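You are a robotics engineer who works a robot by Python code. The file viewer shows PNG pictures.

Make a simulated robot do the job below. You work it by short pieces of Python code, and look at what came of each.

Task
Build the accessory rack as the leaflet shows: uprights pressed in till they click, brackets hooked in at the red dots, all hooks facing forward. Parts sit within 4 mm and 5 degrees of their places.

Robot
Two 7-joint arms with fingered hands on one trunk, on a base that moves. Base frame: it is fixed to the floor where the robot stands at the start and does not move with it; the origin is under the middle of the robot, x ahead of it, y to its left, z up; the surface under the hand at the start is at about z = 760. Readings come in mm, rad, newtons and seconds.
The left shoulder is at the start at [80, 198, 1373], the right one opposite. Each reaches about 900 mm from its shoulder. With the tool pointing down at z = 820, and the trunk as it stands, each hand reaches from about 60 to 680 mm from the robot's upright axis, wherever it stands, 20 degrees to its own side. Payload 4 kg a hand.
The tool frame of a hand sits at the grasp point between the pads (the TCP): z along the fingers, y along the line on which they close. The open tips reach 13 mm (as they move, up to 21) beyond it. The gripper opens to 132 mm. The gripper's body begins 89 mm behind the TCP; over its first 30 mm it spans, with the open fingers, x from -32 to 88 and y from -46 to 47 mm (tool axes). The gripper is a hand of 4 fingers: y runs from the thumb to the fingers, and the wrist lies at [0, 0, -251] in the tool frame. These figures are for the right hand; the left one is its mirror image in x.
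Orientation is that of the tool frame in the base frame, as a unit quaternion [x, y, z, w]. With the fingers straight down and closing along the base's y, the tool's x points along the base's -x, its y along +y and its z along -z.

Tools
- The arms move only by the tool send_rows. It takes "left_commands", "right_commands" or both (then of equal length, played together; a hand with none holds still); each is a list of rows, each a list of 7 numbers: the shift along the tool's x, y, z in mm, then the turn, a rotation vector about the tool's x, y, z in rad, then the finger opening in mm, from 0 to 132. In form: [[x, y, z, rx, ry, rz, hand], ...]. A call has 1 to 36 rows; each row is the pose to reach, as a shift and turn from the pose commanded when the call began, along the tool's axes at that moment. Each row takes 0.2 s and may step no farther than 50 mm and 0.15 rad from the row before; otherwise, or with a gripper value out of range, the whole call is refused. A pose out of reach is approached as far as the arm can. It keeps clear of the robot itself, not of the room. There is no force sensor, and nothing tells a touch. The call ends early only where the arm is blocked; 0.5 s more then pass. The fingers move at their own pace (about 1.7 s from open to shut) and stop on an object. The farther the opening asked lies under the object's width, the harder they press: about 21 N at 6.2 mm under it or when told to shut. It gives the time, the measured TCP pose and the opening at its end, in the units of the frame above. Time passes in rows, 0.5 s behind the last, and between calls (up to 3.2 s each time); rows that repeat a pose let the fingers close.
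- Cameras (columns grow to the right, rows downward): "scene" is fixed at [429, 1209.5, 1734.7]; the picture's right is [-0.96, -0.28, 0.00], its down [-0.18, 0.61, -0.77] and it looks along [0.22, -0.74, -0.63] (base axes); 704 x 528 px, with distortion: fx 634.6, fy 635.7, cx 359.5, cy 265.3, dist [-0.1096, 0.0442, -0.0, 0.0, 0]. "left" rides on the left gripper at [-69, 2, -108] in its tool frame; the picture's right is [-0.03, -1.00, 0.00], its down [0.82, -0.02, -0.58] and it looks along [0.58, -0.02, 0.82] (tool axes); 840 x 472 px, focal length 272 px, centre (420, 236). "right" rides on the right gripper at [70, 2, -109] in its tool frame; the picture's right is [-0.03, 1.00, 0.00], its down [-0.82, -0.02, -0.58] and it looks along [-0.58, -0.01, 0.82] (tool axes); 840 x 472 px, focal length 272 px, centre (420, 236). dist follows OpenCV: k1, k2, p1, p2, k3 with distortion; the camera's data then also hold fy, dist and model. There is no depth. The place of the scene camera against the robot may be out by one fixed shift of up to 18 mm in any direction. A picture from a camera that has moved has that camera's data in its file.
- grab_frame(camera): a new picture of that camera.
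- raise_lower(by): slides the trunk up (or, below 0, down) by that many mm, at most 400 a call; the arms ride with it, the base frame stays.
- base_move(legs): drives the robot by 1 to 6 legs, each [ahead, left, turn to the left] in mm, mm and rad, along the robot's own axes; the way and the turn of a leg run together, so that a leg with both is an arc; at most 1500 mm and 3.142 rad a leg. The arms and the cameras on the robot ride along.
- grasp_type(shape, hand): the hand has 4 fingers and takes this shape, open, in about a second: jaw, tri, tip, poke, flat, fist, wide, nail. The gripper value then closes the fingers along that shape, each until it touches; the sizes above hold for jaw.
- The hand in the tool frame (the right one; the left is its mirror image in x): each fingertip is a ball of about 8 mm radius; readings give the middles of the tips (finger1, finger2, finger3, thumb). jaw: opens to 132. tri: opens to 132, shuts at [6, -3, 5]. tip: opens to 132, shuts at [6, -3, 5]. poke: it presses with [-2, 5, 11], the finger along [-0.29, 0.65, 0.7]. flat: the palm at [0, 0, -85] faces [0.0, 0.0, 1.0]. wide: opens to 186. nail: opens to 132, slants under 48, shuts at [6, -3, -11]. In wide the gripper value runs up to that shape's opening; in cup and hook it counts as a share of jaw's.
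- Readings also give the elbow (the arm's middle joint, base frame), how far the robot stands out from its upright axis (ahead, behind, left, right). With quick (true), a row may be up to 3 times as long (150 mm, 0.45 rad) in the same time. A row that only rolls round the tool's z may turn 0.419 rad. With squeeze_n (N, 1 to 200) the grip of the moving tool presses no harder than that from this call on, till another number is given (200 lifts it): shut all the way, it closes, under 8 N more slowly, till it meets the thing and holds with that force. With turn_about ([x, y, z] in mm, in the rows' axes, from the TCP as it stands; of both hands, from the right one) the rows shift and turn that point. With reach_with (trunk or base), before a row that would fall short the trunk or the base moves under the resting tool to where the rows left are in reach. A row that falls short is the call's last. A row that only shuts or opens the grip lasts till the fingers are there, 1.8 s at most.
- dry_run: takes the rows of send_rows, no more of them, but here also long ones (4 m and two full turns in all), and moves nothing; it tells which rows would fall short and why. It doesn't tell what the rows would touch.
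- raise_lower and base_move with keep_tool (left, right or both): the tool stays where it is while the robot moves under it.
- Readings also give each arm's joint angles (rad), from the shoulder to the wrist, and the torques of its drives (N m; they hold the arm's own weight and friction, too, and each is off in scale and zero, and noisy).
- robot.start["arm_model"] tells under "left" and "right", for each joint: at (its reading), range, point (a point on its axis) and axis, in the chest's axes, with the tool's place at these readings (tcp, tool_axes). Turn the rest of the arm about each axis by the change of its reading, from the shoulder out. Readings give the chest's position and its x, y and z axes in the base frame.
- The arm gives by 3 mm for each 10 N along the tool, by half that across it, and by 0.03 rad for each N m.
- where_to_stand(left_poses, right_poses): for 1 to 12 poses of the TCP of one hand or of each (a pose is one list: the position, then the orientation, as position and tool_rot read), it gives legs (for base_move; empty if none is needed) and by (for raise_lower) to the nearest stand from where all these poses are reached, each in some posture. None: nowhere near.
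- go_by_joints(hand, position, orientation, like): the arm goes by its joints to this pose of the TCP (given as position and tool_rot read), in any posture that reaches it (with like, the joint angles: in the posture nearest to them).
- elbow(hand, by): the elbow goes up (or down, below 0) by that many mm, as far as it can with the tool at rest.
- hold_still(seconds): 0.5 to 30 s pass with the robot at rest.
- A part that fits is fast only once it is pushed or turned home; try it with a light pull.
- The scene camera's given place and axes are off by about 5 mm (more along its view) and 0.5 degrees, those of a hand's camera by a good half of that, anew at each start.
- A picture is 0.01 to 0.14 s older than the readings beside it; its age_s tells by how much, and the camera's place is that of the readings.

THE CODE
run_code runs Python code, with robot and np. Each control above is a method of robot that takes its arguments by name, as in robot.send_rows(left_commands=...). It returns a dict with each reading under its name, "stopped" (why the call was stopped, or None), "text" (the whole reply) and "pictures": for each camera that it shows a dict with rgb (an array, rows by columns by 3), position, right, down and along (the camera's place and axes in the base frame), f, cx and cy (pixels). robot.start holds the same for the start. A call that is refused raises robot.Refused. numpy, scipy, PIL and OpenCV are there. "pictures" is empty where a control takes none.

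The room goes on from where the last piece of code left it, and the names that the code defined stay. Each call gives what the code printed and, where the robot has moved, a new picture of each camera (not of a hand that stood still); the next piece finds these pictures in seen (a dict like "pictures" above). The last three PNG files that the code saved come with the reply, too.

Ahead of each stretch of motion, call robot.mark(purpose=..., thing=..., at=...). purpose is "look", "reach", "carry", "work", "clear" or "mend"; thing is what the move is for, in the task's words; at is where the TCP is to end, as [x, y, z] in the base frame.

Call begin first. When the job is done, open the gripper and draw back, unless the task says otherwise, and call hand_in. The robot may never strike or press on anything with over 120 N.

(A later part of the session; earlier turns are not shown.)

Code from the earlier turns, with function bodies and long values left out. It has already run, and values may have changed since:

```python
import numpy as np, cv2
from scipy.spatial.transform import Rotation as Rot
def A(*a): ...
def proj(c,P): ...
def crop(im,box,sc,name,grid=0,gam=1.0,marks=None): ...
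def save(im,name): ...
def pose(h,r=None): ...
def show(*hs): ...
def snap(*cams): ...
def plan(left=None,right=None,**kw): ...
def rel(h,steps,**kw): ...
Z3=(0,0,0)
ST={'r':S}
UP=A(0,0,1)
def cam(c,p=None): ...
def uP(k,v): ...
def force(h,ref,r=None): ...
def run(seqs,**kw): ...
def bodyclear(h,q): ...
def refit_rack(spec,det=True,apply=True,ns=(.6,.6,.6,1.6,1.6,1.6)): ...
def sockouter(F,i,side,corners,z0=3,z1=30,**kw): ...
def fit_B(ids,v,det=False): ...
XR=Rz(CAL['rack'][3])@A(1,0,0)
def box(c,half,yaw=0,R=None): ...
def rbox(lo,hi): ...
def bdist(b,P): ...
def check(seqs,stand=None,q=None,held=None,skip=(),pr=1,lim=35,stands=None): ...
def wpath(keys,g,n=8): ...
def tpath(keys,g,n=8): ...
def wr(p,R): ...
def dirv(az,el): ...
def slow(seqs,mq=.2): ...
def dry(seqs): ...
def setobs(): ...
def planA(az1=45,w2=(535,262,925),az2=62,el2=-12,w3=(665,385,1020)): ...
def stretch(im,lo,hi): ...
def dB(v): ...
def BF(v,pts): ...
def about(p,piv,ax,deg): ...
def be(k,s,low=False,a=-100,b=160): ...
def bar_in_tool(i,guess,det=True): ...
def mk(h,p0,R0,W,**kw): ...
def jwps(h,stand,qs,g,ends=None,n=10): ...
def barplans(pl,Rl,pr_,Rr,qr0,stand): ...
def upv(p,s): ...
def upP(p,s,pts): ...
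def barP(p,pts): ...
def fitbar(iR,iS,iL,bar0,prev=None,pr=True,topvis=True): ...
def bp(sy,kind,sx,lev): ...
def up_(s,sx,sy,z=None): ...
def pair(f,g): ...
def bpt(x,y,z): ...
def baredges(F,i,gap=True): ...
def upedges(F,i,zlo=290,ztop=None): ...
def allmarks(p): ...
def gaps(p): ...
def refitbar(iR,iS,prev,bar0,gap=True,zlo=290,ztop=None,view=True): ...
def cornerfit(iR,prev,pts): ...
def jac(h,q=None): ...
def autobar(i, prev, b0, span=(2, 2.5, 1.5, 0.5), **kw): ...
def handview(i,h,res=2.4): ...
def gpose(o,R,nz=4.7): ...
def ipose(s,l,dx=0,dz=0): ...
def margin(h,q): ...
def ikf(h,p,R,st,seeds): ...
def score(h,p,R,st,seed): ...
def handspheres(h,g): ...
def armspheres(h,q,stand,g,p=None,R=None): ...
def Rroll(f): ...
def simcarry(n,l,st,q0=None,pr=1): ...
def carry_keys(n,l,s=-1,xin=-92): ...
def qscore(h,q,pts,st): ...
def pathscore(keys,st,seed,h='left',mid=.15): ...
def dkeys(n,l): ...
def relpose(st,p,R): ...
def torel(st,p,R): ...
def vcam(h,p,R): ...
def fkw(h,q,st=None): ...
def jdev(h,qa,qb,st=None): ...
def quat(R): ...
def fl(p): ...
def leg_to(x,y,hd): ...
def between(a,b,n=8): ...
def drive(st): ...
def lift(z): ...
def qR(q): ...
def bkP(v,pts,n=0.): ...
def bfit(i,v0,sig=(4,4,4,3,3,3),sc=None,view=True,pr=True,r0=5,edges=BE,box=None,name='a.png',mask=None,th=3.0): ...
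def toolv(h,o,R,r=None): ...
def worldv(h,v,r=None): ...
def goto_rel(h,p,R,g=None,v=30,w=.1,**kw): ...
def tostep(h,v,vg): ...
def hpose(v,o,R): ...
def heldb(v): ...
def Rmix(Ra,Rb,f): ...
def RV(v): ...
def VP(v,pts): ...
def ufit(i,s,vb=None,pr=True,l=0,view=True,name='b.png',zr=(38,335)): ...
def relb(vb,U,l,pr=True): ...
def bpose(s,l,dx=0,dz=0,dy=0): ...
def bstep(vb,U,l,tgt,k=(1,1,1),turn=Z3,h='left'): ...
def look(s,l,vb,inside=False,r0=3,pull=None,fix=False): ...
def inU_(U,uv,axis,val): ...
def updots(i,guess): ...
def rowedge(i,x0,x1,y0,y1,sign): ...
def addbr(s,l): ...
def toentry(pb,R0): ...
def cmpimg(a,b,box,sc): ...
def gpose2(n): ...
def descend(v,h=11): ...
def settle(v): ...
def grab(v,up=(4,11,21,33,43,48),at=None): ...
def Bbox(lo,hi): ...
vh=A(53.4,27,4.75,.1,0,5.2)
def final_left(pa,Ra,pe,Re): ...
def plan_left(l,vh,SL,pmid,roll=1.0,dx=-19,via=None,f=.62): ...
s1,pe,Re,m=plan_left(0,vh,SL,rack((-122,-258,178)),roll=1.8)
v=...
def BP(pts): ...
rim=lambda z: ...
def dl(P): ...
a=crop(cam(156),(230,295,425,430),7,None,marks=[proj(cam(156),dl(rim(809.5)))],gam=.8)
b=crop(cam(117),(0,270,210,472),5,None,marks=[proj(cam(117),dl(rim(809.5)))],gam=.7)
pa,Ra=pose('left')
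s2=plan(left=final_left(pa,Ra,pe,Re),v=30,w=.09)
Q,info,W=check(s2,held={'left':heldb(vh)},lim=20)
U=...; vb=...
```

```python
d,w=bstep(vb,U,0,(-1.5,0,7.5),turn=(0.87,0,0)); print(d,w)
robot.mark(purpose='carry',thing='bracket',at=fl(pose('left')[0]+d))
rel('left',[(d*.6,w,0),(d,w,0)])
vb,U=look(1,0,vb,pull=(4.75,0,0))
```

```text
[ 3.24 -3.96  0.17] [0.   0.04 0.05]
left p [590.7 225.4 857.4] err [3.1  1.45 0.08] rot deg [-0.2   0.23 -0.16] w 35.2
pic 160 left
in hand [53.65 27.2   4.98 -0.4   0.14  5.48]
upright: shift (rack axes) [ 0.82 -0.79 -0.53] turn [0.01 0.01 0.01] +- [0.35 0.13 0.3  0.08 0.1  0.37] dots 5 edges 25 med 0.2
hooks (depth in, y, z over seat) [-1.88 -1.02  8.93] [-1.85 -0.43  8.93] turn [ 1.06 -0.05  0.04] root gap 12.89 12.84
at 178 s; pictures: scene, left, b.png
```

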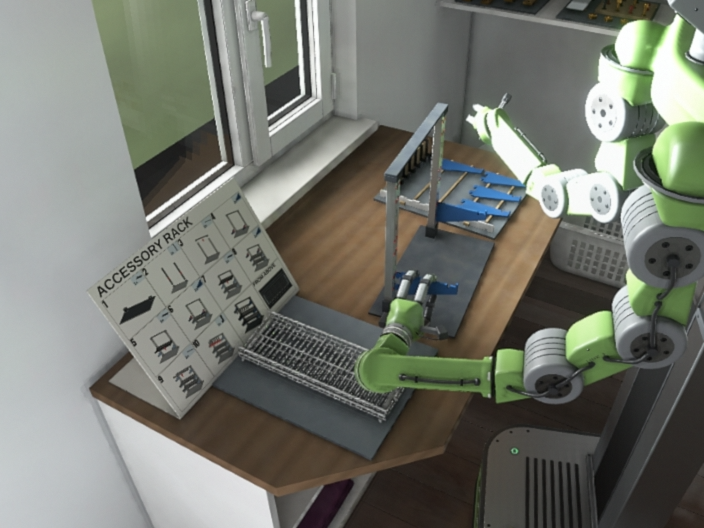

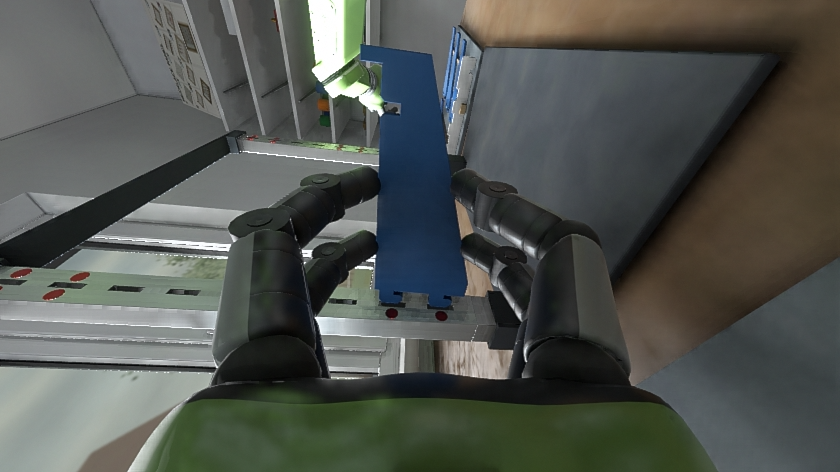

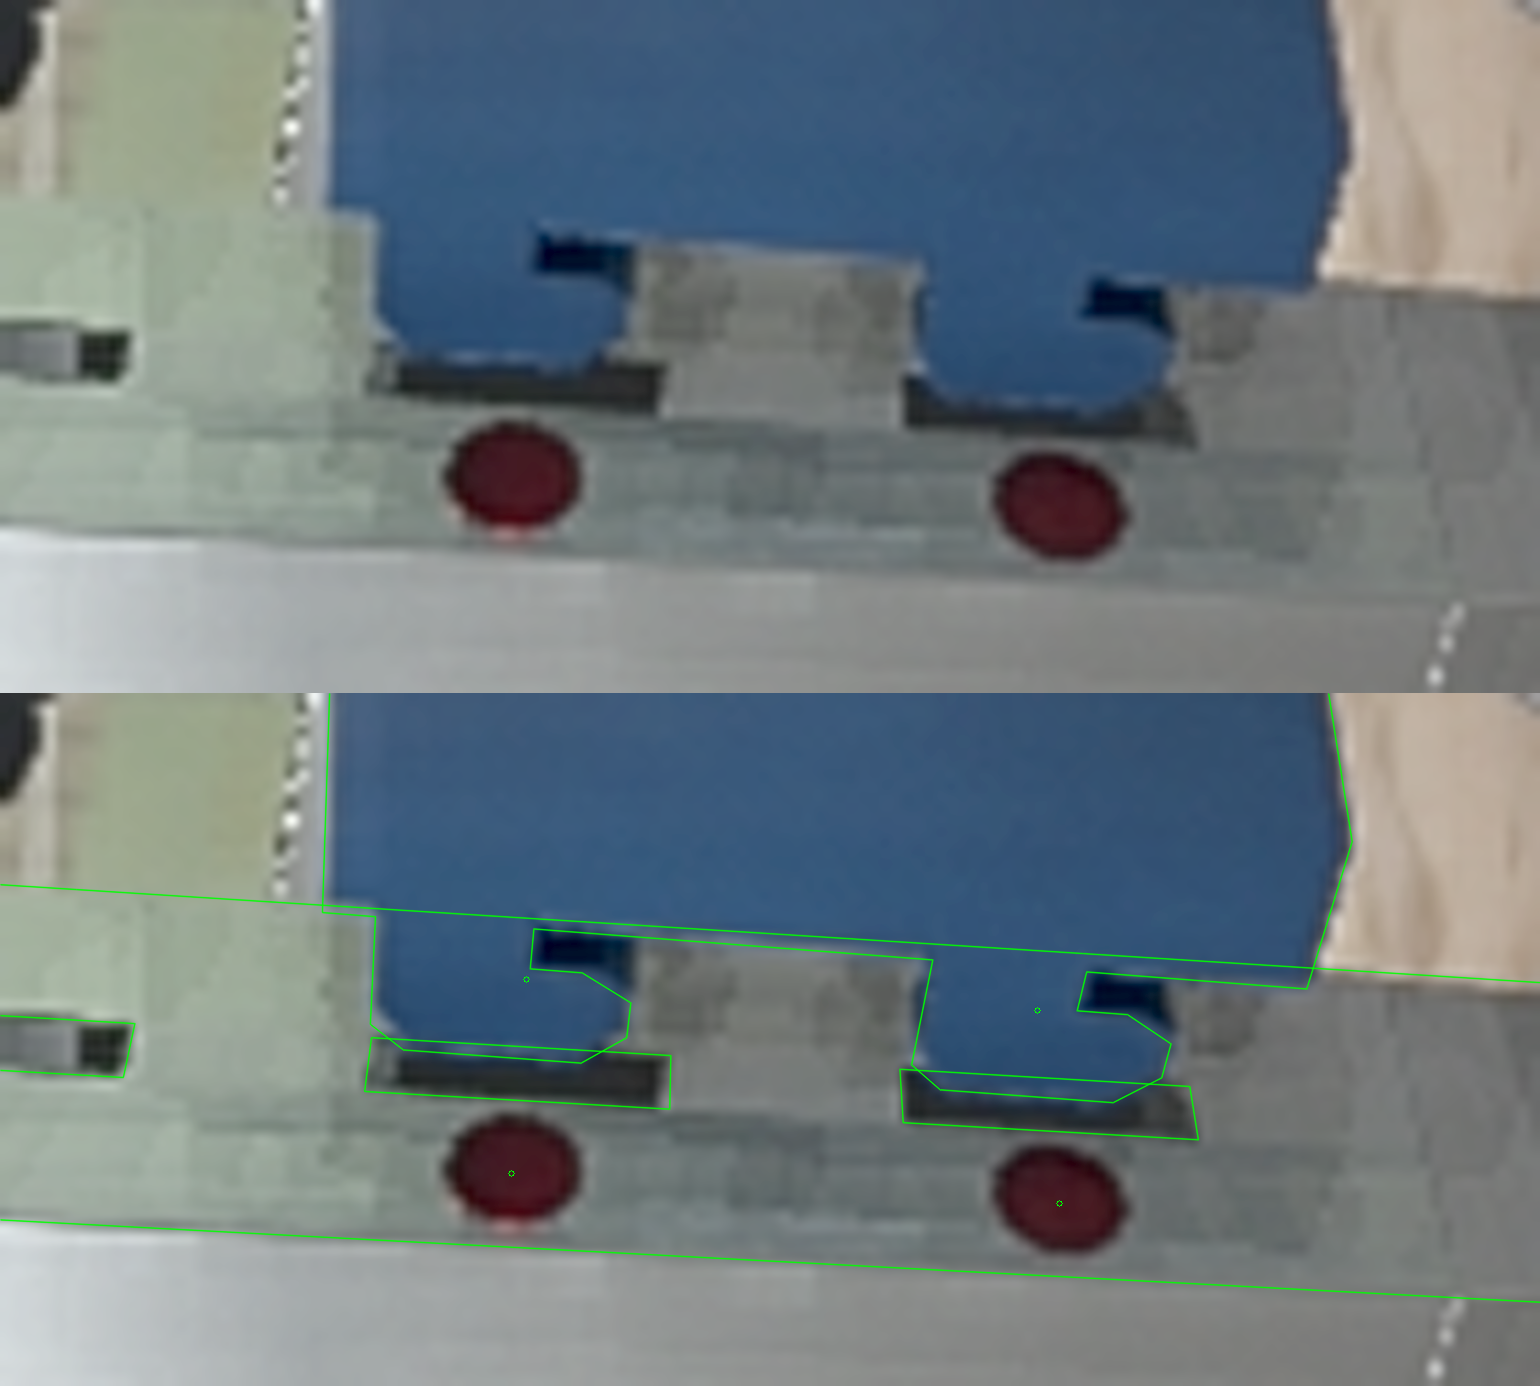

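```python
d0,w=bstep(vb,U,0,(-1.2,0,7.6),turn=(0.9,0,0)); d,w=bstep(vb,U,0,(1.3,0,7.6),turn=(0.9,0,0)); print(d0,d,w)
robot.mark(purpose='work',thing='bracket',at=fl(pose('left')[0]+d+10*XR-7.5*UP))
ref=ST['r']
rel('left',[(d0,w,0),(d,w,0)])
print(force('left',ref))
vb,U=look(1,0,vb,pull=(4.75,0,0))
```

```text
[ 0.76  0.7  -1.29] [ 3.25  0.42 -1.29] [-0.16  0.07 -0.04]
left p [593.2 225.9 855.2] err [ 2.35  1.53 -0.82] rot deg [-0.05  0.08 -0.03] w 35.2
[-0.5 -0.5  0.1  0.   0.   0. ]
pic 161 left
in hand [53.66 27.14  5.13 -0.3  -0.06  5.45]
upright: shift (rack axes) [ 0.39 -0.61 -0.82] turn [ 0.13 -0.06 -0.02] +- [0.43 0.15 0.36 0.09 0.11 0.37] dots 5 edges 21 med 0.19
hooks (depth in, y, z over seat) [ 0.99 -0.46  7.05] [1.   0.12 7.05] turn [ 1.04 -0.02 -0.06] root gap 10.02 9.989999999999998
at 179 s; pictures: scene, b.png
```

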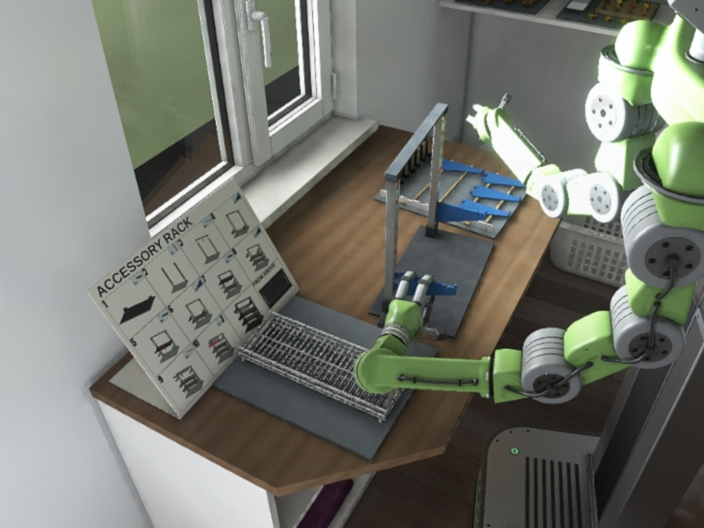

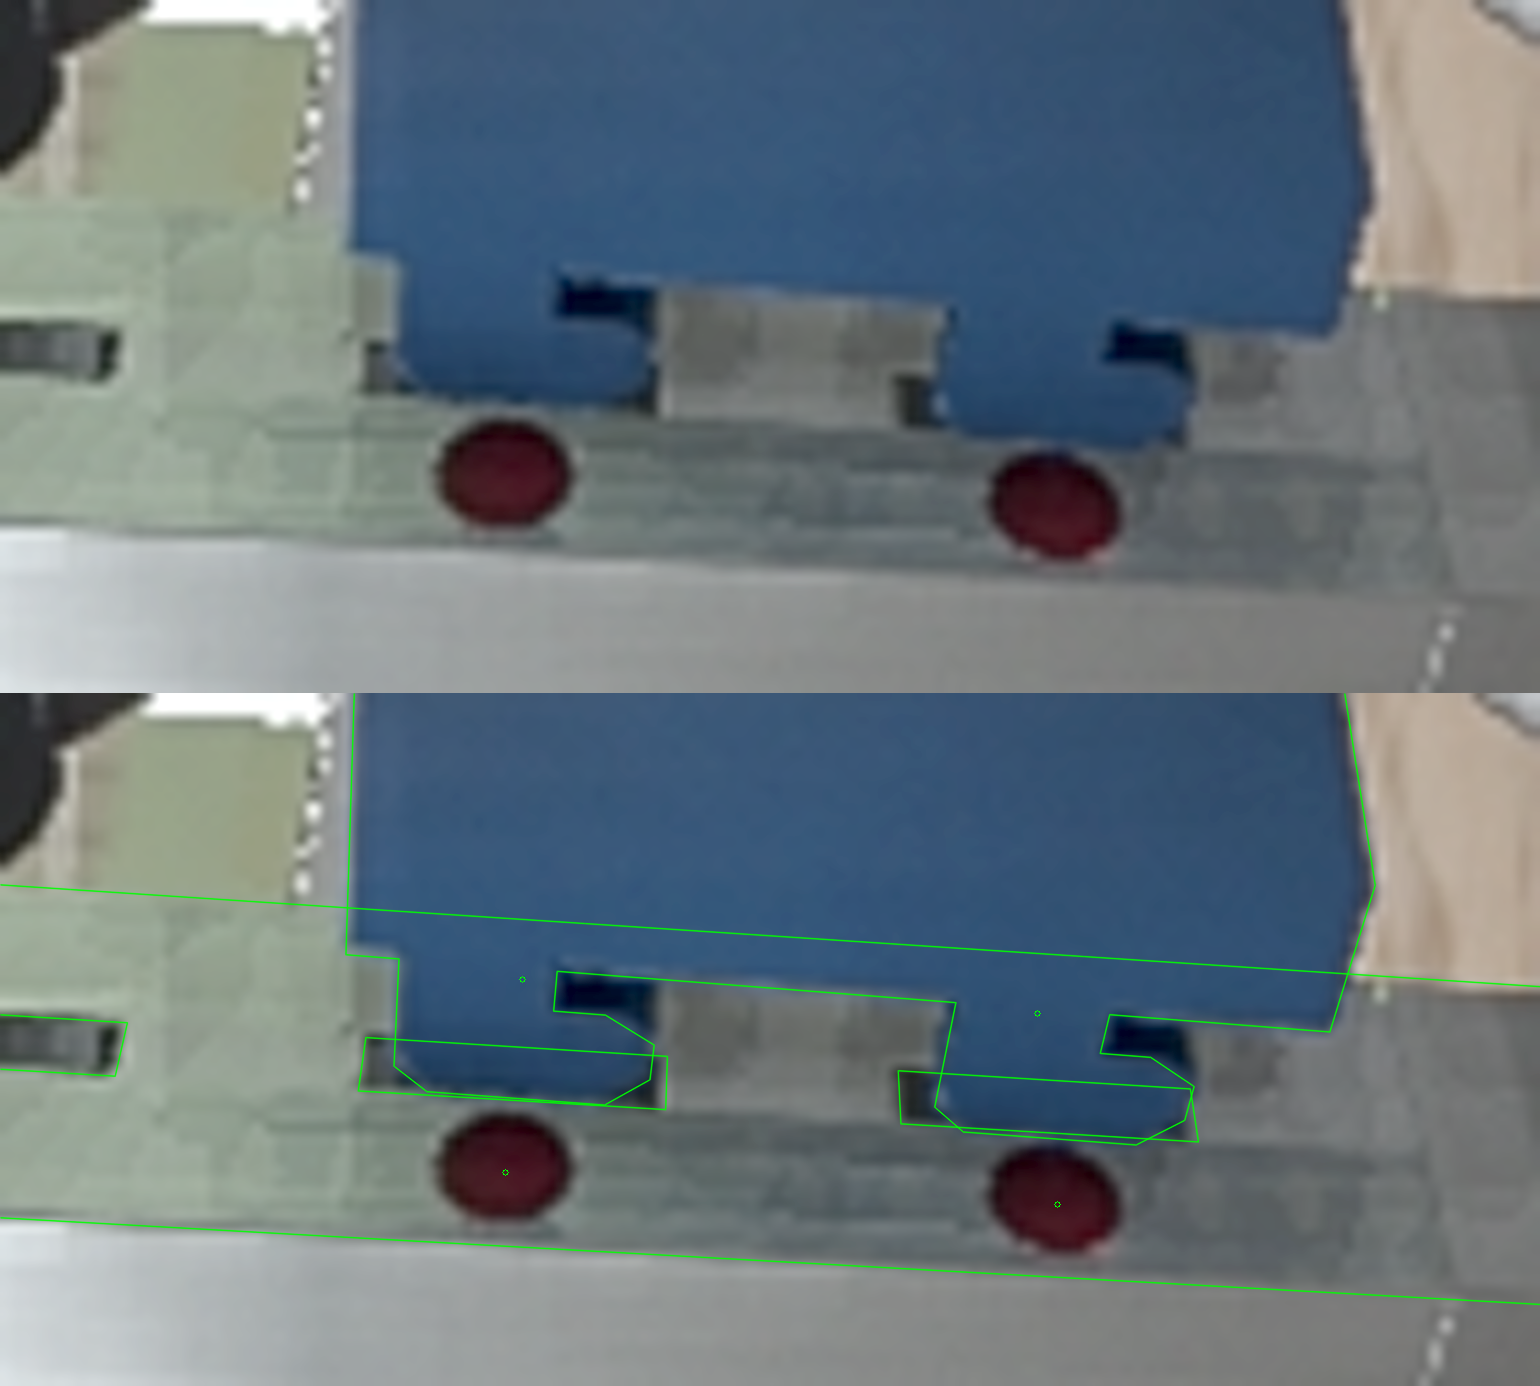

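```python
d,w=bstep(vb,U,0,(3.8,-0.3,7.4),turn=(0.9,0,0)); print(d,w)
rel('left',[(d,w*0,0)])
print(force('left',ref))
vb,U=look(1,0,vb,inside=True)
```

```text
[ 2.76 -0.51  0.37] [-0.13  0.04  0.06]
left p [594.2 225.6 855.7] err [ 0.59  1.74 -0.69] rot deg [-0.05  0.16 -0.11] w 35.2
[ 0.8  1.3  0.1 -0.1  0.  -0.1]
pic 162 left
in hand [53.57 27.16  5.19 -0.35 -0.07  5.47]
upright: shift (rack axes) [-0.25 -1.1  -0.43] turn [ 0.05 -0.04 -0.03] +- [0.43 0.14 0.38 0.11 0.12 0.38] dots 4 edges 24 med 0.2
hooks (depth in, y, z over seat) [ 2.57 -0.33  7.09] [2.56 0.26 7.09] turn [ 1.07  0.02 -0.13] root gap 8.43 8.45
at 180 s; pictures: scene, b.png
```

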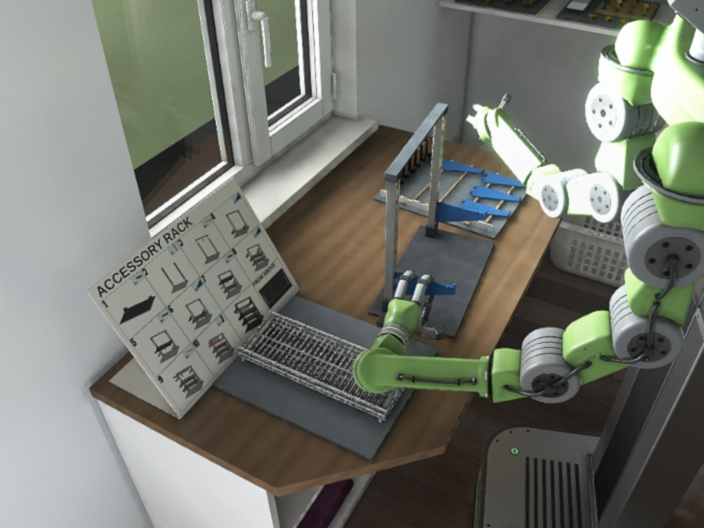

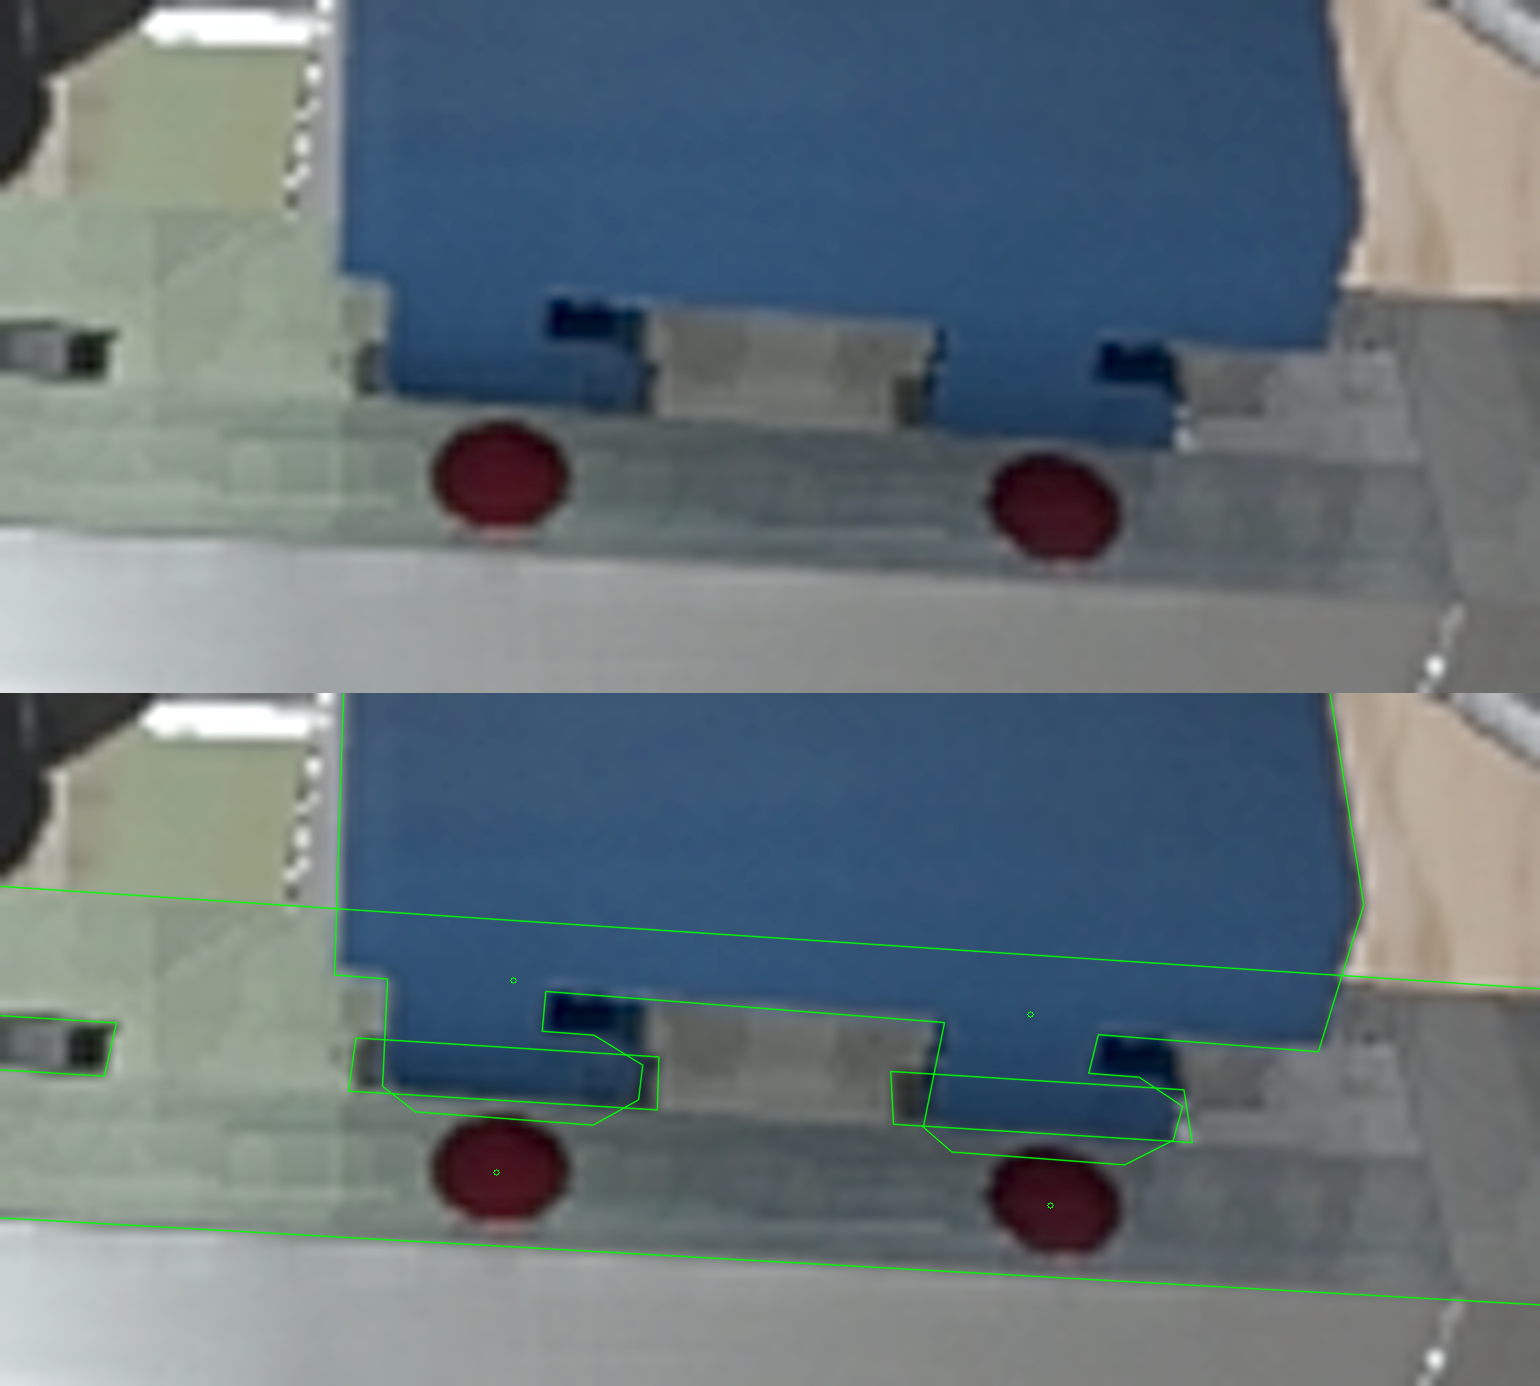

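```python
d,w=bstep(vb,U,0,(11.2,-0.3,7.6),turn=(0.9,0,0)); print(d,w)
rel('left',[(d*.5,w*0,0),(d,w*0,0)])
print(force('left',ref))
vb,U=look(1,0,vb,inside=True)
```

```text
[ 8.52 -1.4   0.48] [-0.17  0.    0.13]
left p [603.7 224.3 857.1] err [1.58 1.84 0.23] rot deg [-0.05  0.08 -0.03] w 35.2
[ 3.3 -1.1 -1.   0.  -0.  -0.2]
pic 163 left
in hand [53.41 27.1   5.21 -0.33  0.01  5.47]
upright: shift (rack axes) [ 0.45 -0.59  0.07] turn [ 0.1  -0.11  0.01] +- [0.55 0.25 0.49 0.13 0.14 0.38] dots 3 edges 16 med 0.19
hooks (depth in, y, z over seat) [11.31 -0.93  8.02] [11.31 -0.35  8.02] turn [ 1.04  0.   -0.02] root gap -0.3100000000000005 -0.3100000000000005
at 181 s; pictures: scene, left, b.png
```

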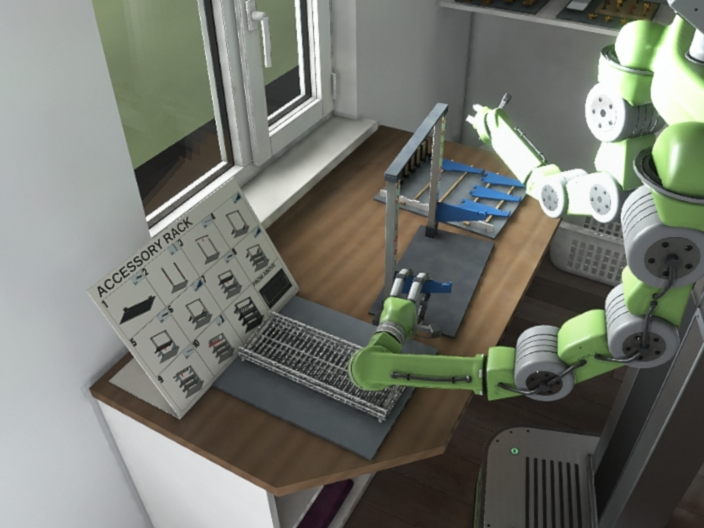

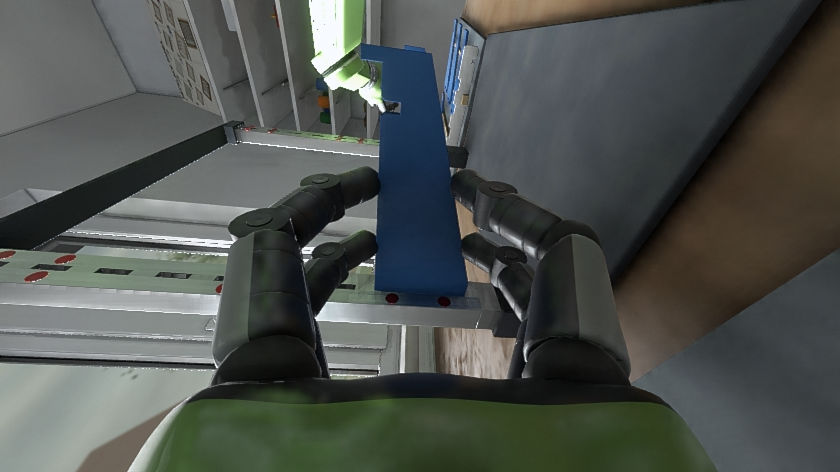

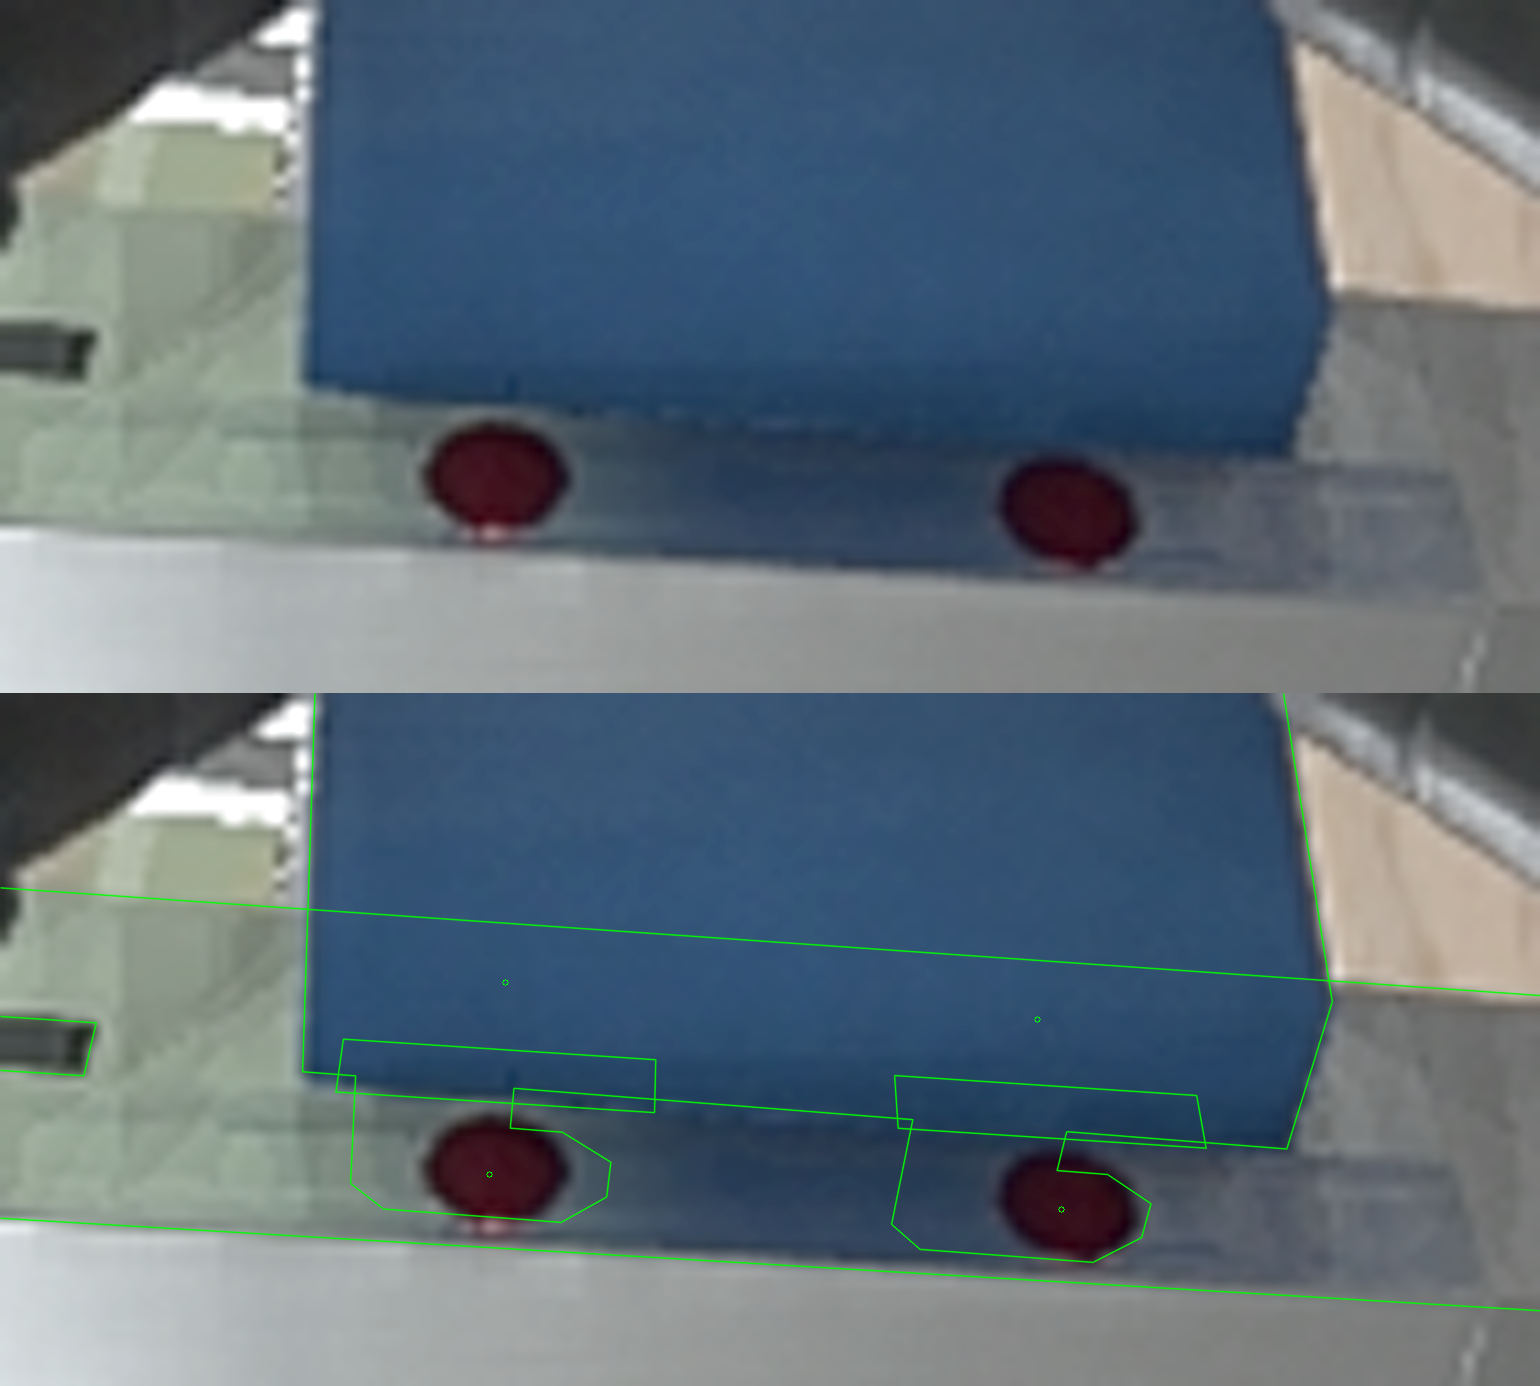

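```python
d,w=bstep(vb,U,0,(11.2,-0.4,0),turn=(1.2,0,0)); print(d,w)
p,T=pose('left')
Q,i1,W=check({'left':[(p+d,Rot.from_rotvec(np.radians(w)).as_matrix()@T,0)]},lim=30)
print('wrist z',(p+d+T@A(0,0,-251)))
```

```text
[-0.07  0.23 -8.  ] [ 0.15 -0.02  0.02]
left rows 1 {'err': 0.0, 'dq': 0.0, 'q6': 2.15, 'lim': 0.61} q [-0.04 -0.04  0.63  0.78  2.25 -2.15 -0.93]
  clear: left/wrist/rim2 6@0; left/wrist/shelves 9@0; left/neck/rim1 9@0; left/forearm/rim3 10@0; left/wrist/rim3 11@0; left/neck/shelves 19@0; left/forearm/shelves 21@0; left/palm/rim1 21@0; left/forearm/rim2 22@0; left/wrist/rim1 22@0; left/finger/upL 25@0; left/neck/rim3 26@0; left/column 70@0; arms 212@(0, 'upper', 'upper')
wrist z [632.66 473.76 855.56]
at 181 s; pictures: none, as the robot has not moved
```

```python
rel('left',[(d*.55,w,0),(d,w,0)])
print(force('left',ref))
vb,U=look(1,0,vb,inside=True)
```

```text
left p [602.6 224.4 848.9] err [0.55 1.72 0.04] rot deg [-0.2   0.1  -0.05] w 35.9
[ 2.1  1.  -0.8  0.1  0.  -0.2]
pic 164 left
in hand [53.49 27.3   5.2  -0.33 -0.01  5.59]
upright: shift (rack axes) [-1.05 -0.53 -0.51] turn [ 0.15 -0.01 -0.11] +- [0.56 0.31 0.51 0.12 0.14 0.38] dots 3 edges 20 med 0.22
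hooks (depth in, y, z over seat) [11.79 -1.02  0.62] [11.91 -0.46  0.63] turn [ 1.   -0.22  0.09] root gap -0.75 -0.9700000000000006
at 181 s; pictures: scene, left, b.png
```

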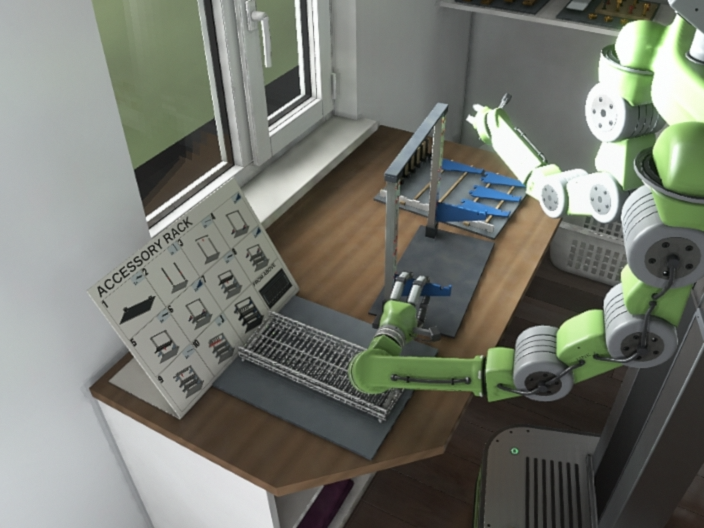

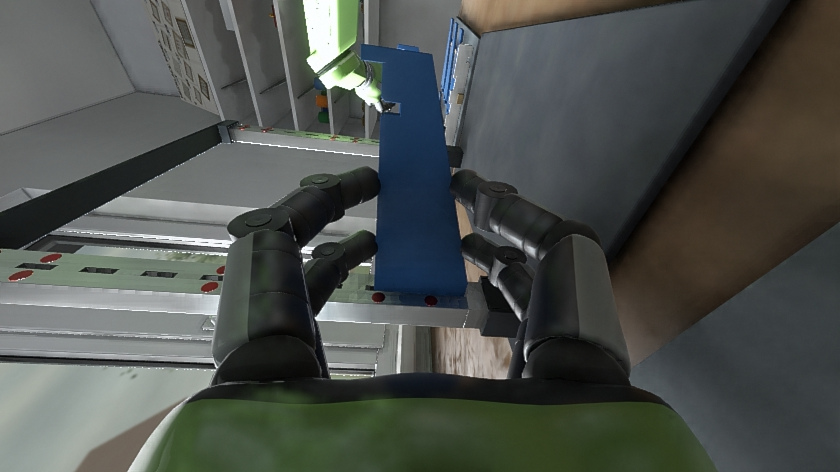

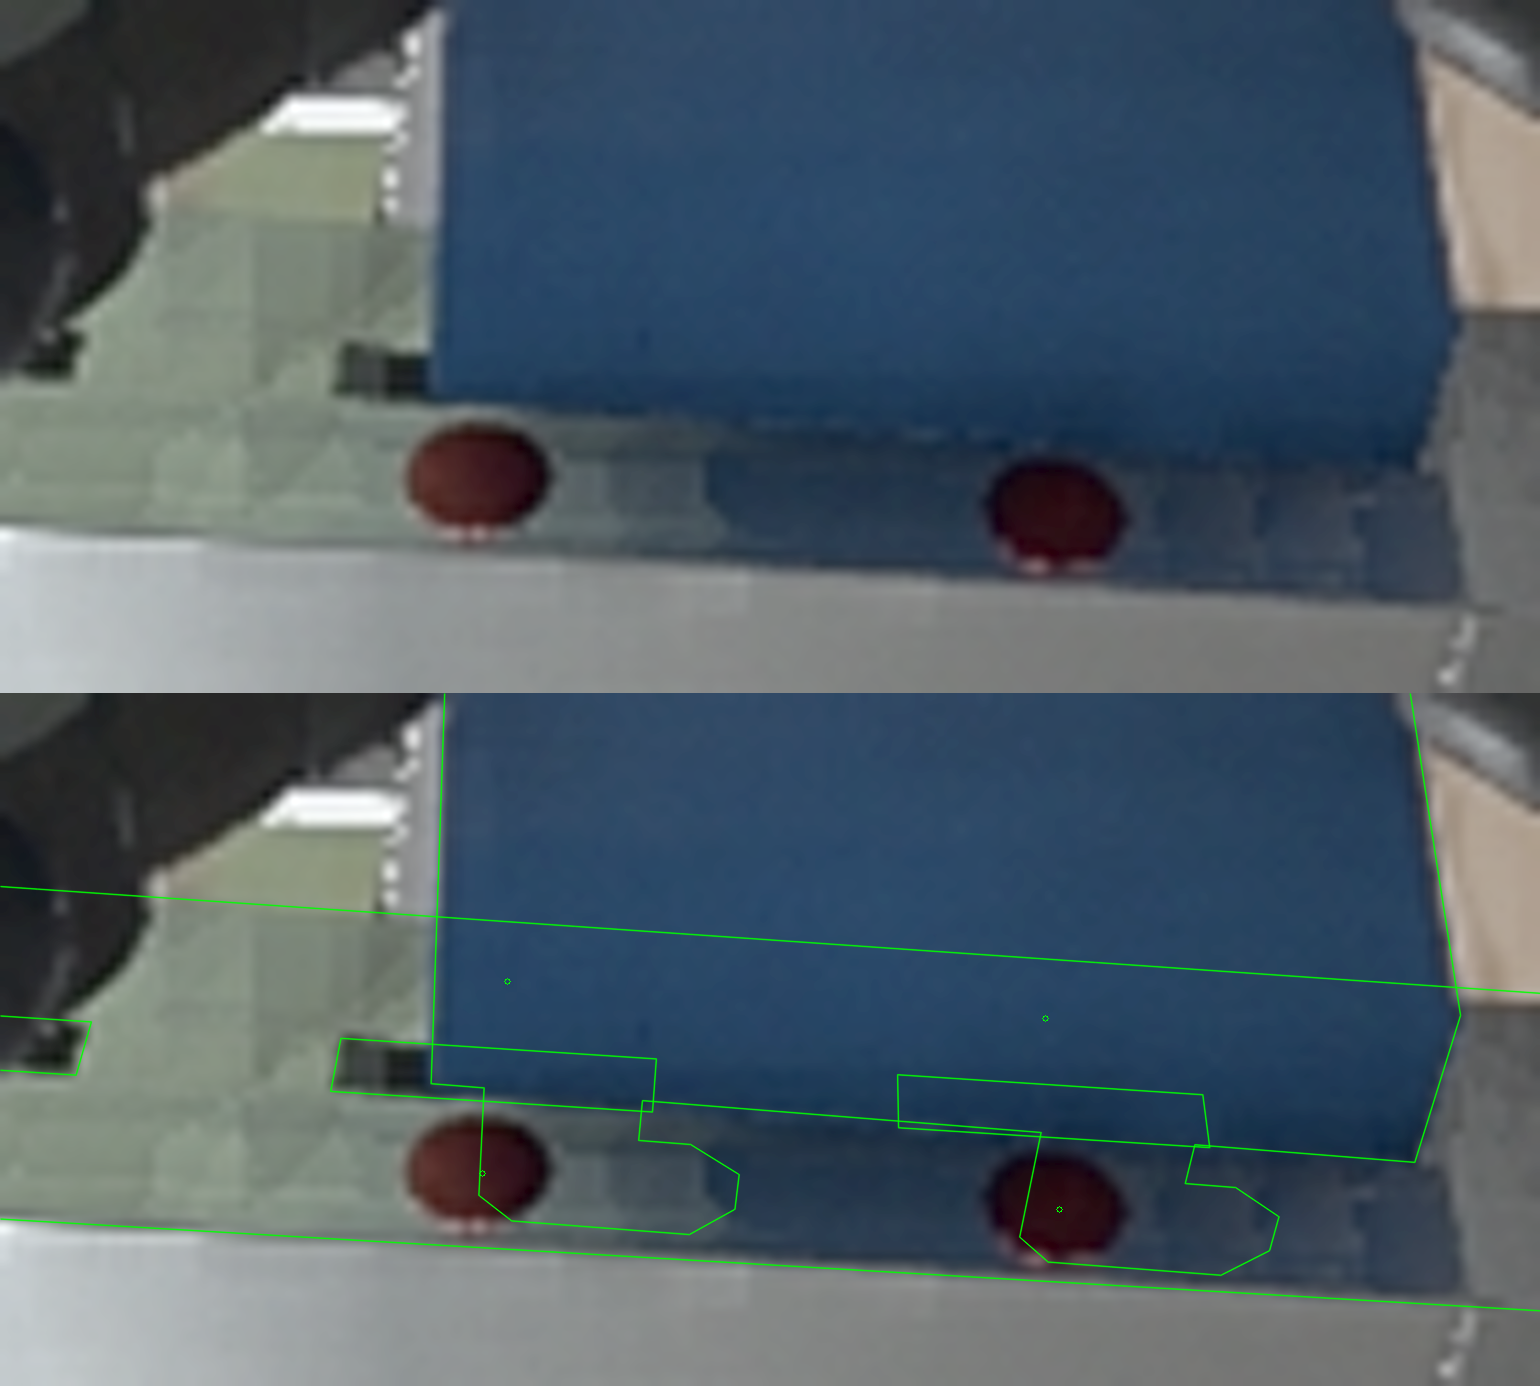

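```python
d=A(0,0,-0.9)
rel('left',[(d,Z3,0)])
print(force('left',ref))
robot.mark(purpose='clear',thing='bracket',at=fl(pose('left')[0]))
rel('left',[(Z3,Z3,62)])
print(ST['r']['left_fingertips'])
vb2,U2=look(1,0,vb,inside=True)
addbr(1,0)
```

```text
left p [602.4 224.4 848.4] err [0.35 1.72 0.44] rot deg [-0.2   0.1  -0.05] w 35.9
[ 0.5 -0.2 -0.7  0.1  0.  -0.2]
left p [602.8 224.5 847.8] err [ 0.75  1.82 -0.16] rot deg [-0.12  0.25 -0.05] w 62.2
[[-18.1, 39.8, 5.2], [17.3, 39.9, 5.4], [18.0, -40.6, 4.6], [-17.4, -39.4, 4.6]]
pic 165 left
in hand [53.12 27.7   5.22 -0.33  0.52  6.08]
upright: shift (rack axes) [-0.1  -0.75 -0.71] turn [-0.01 -0.05 -0.06] +- [0.48 0.21 0.44 0.12 0.13 0.37] dots 4 edges 18 med 0.19
hooks (depth in, y, z over seat) [10.85 -0.65  0.05] [11.13  0.06  0.06] turn [ 1.26 -0.51  0.56] root gap 0.2400000000000002 -0.2599999999999998
at 183 s; pictures: scene, left, b.png
```

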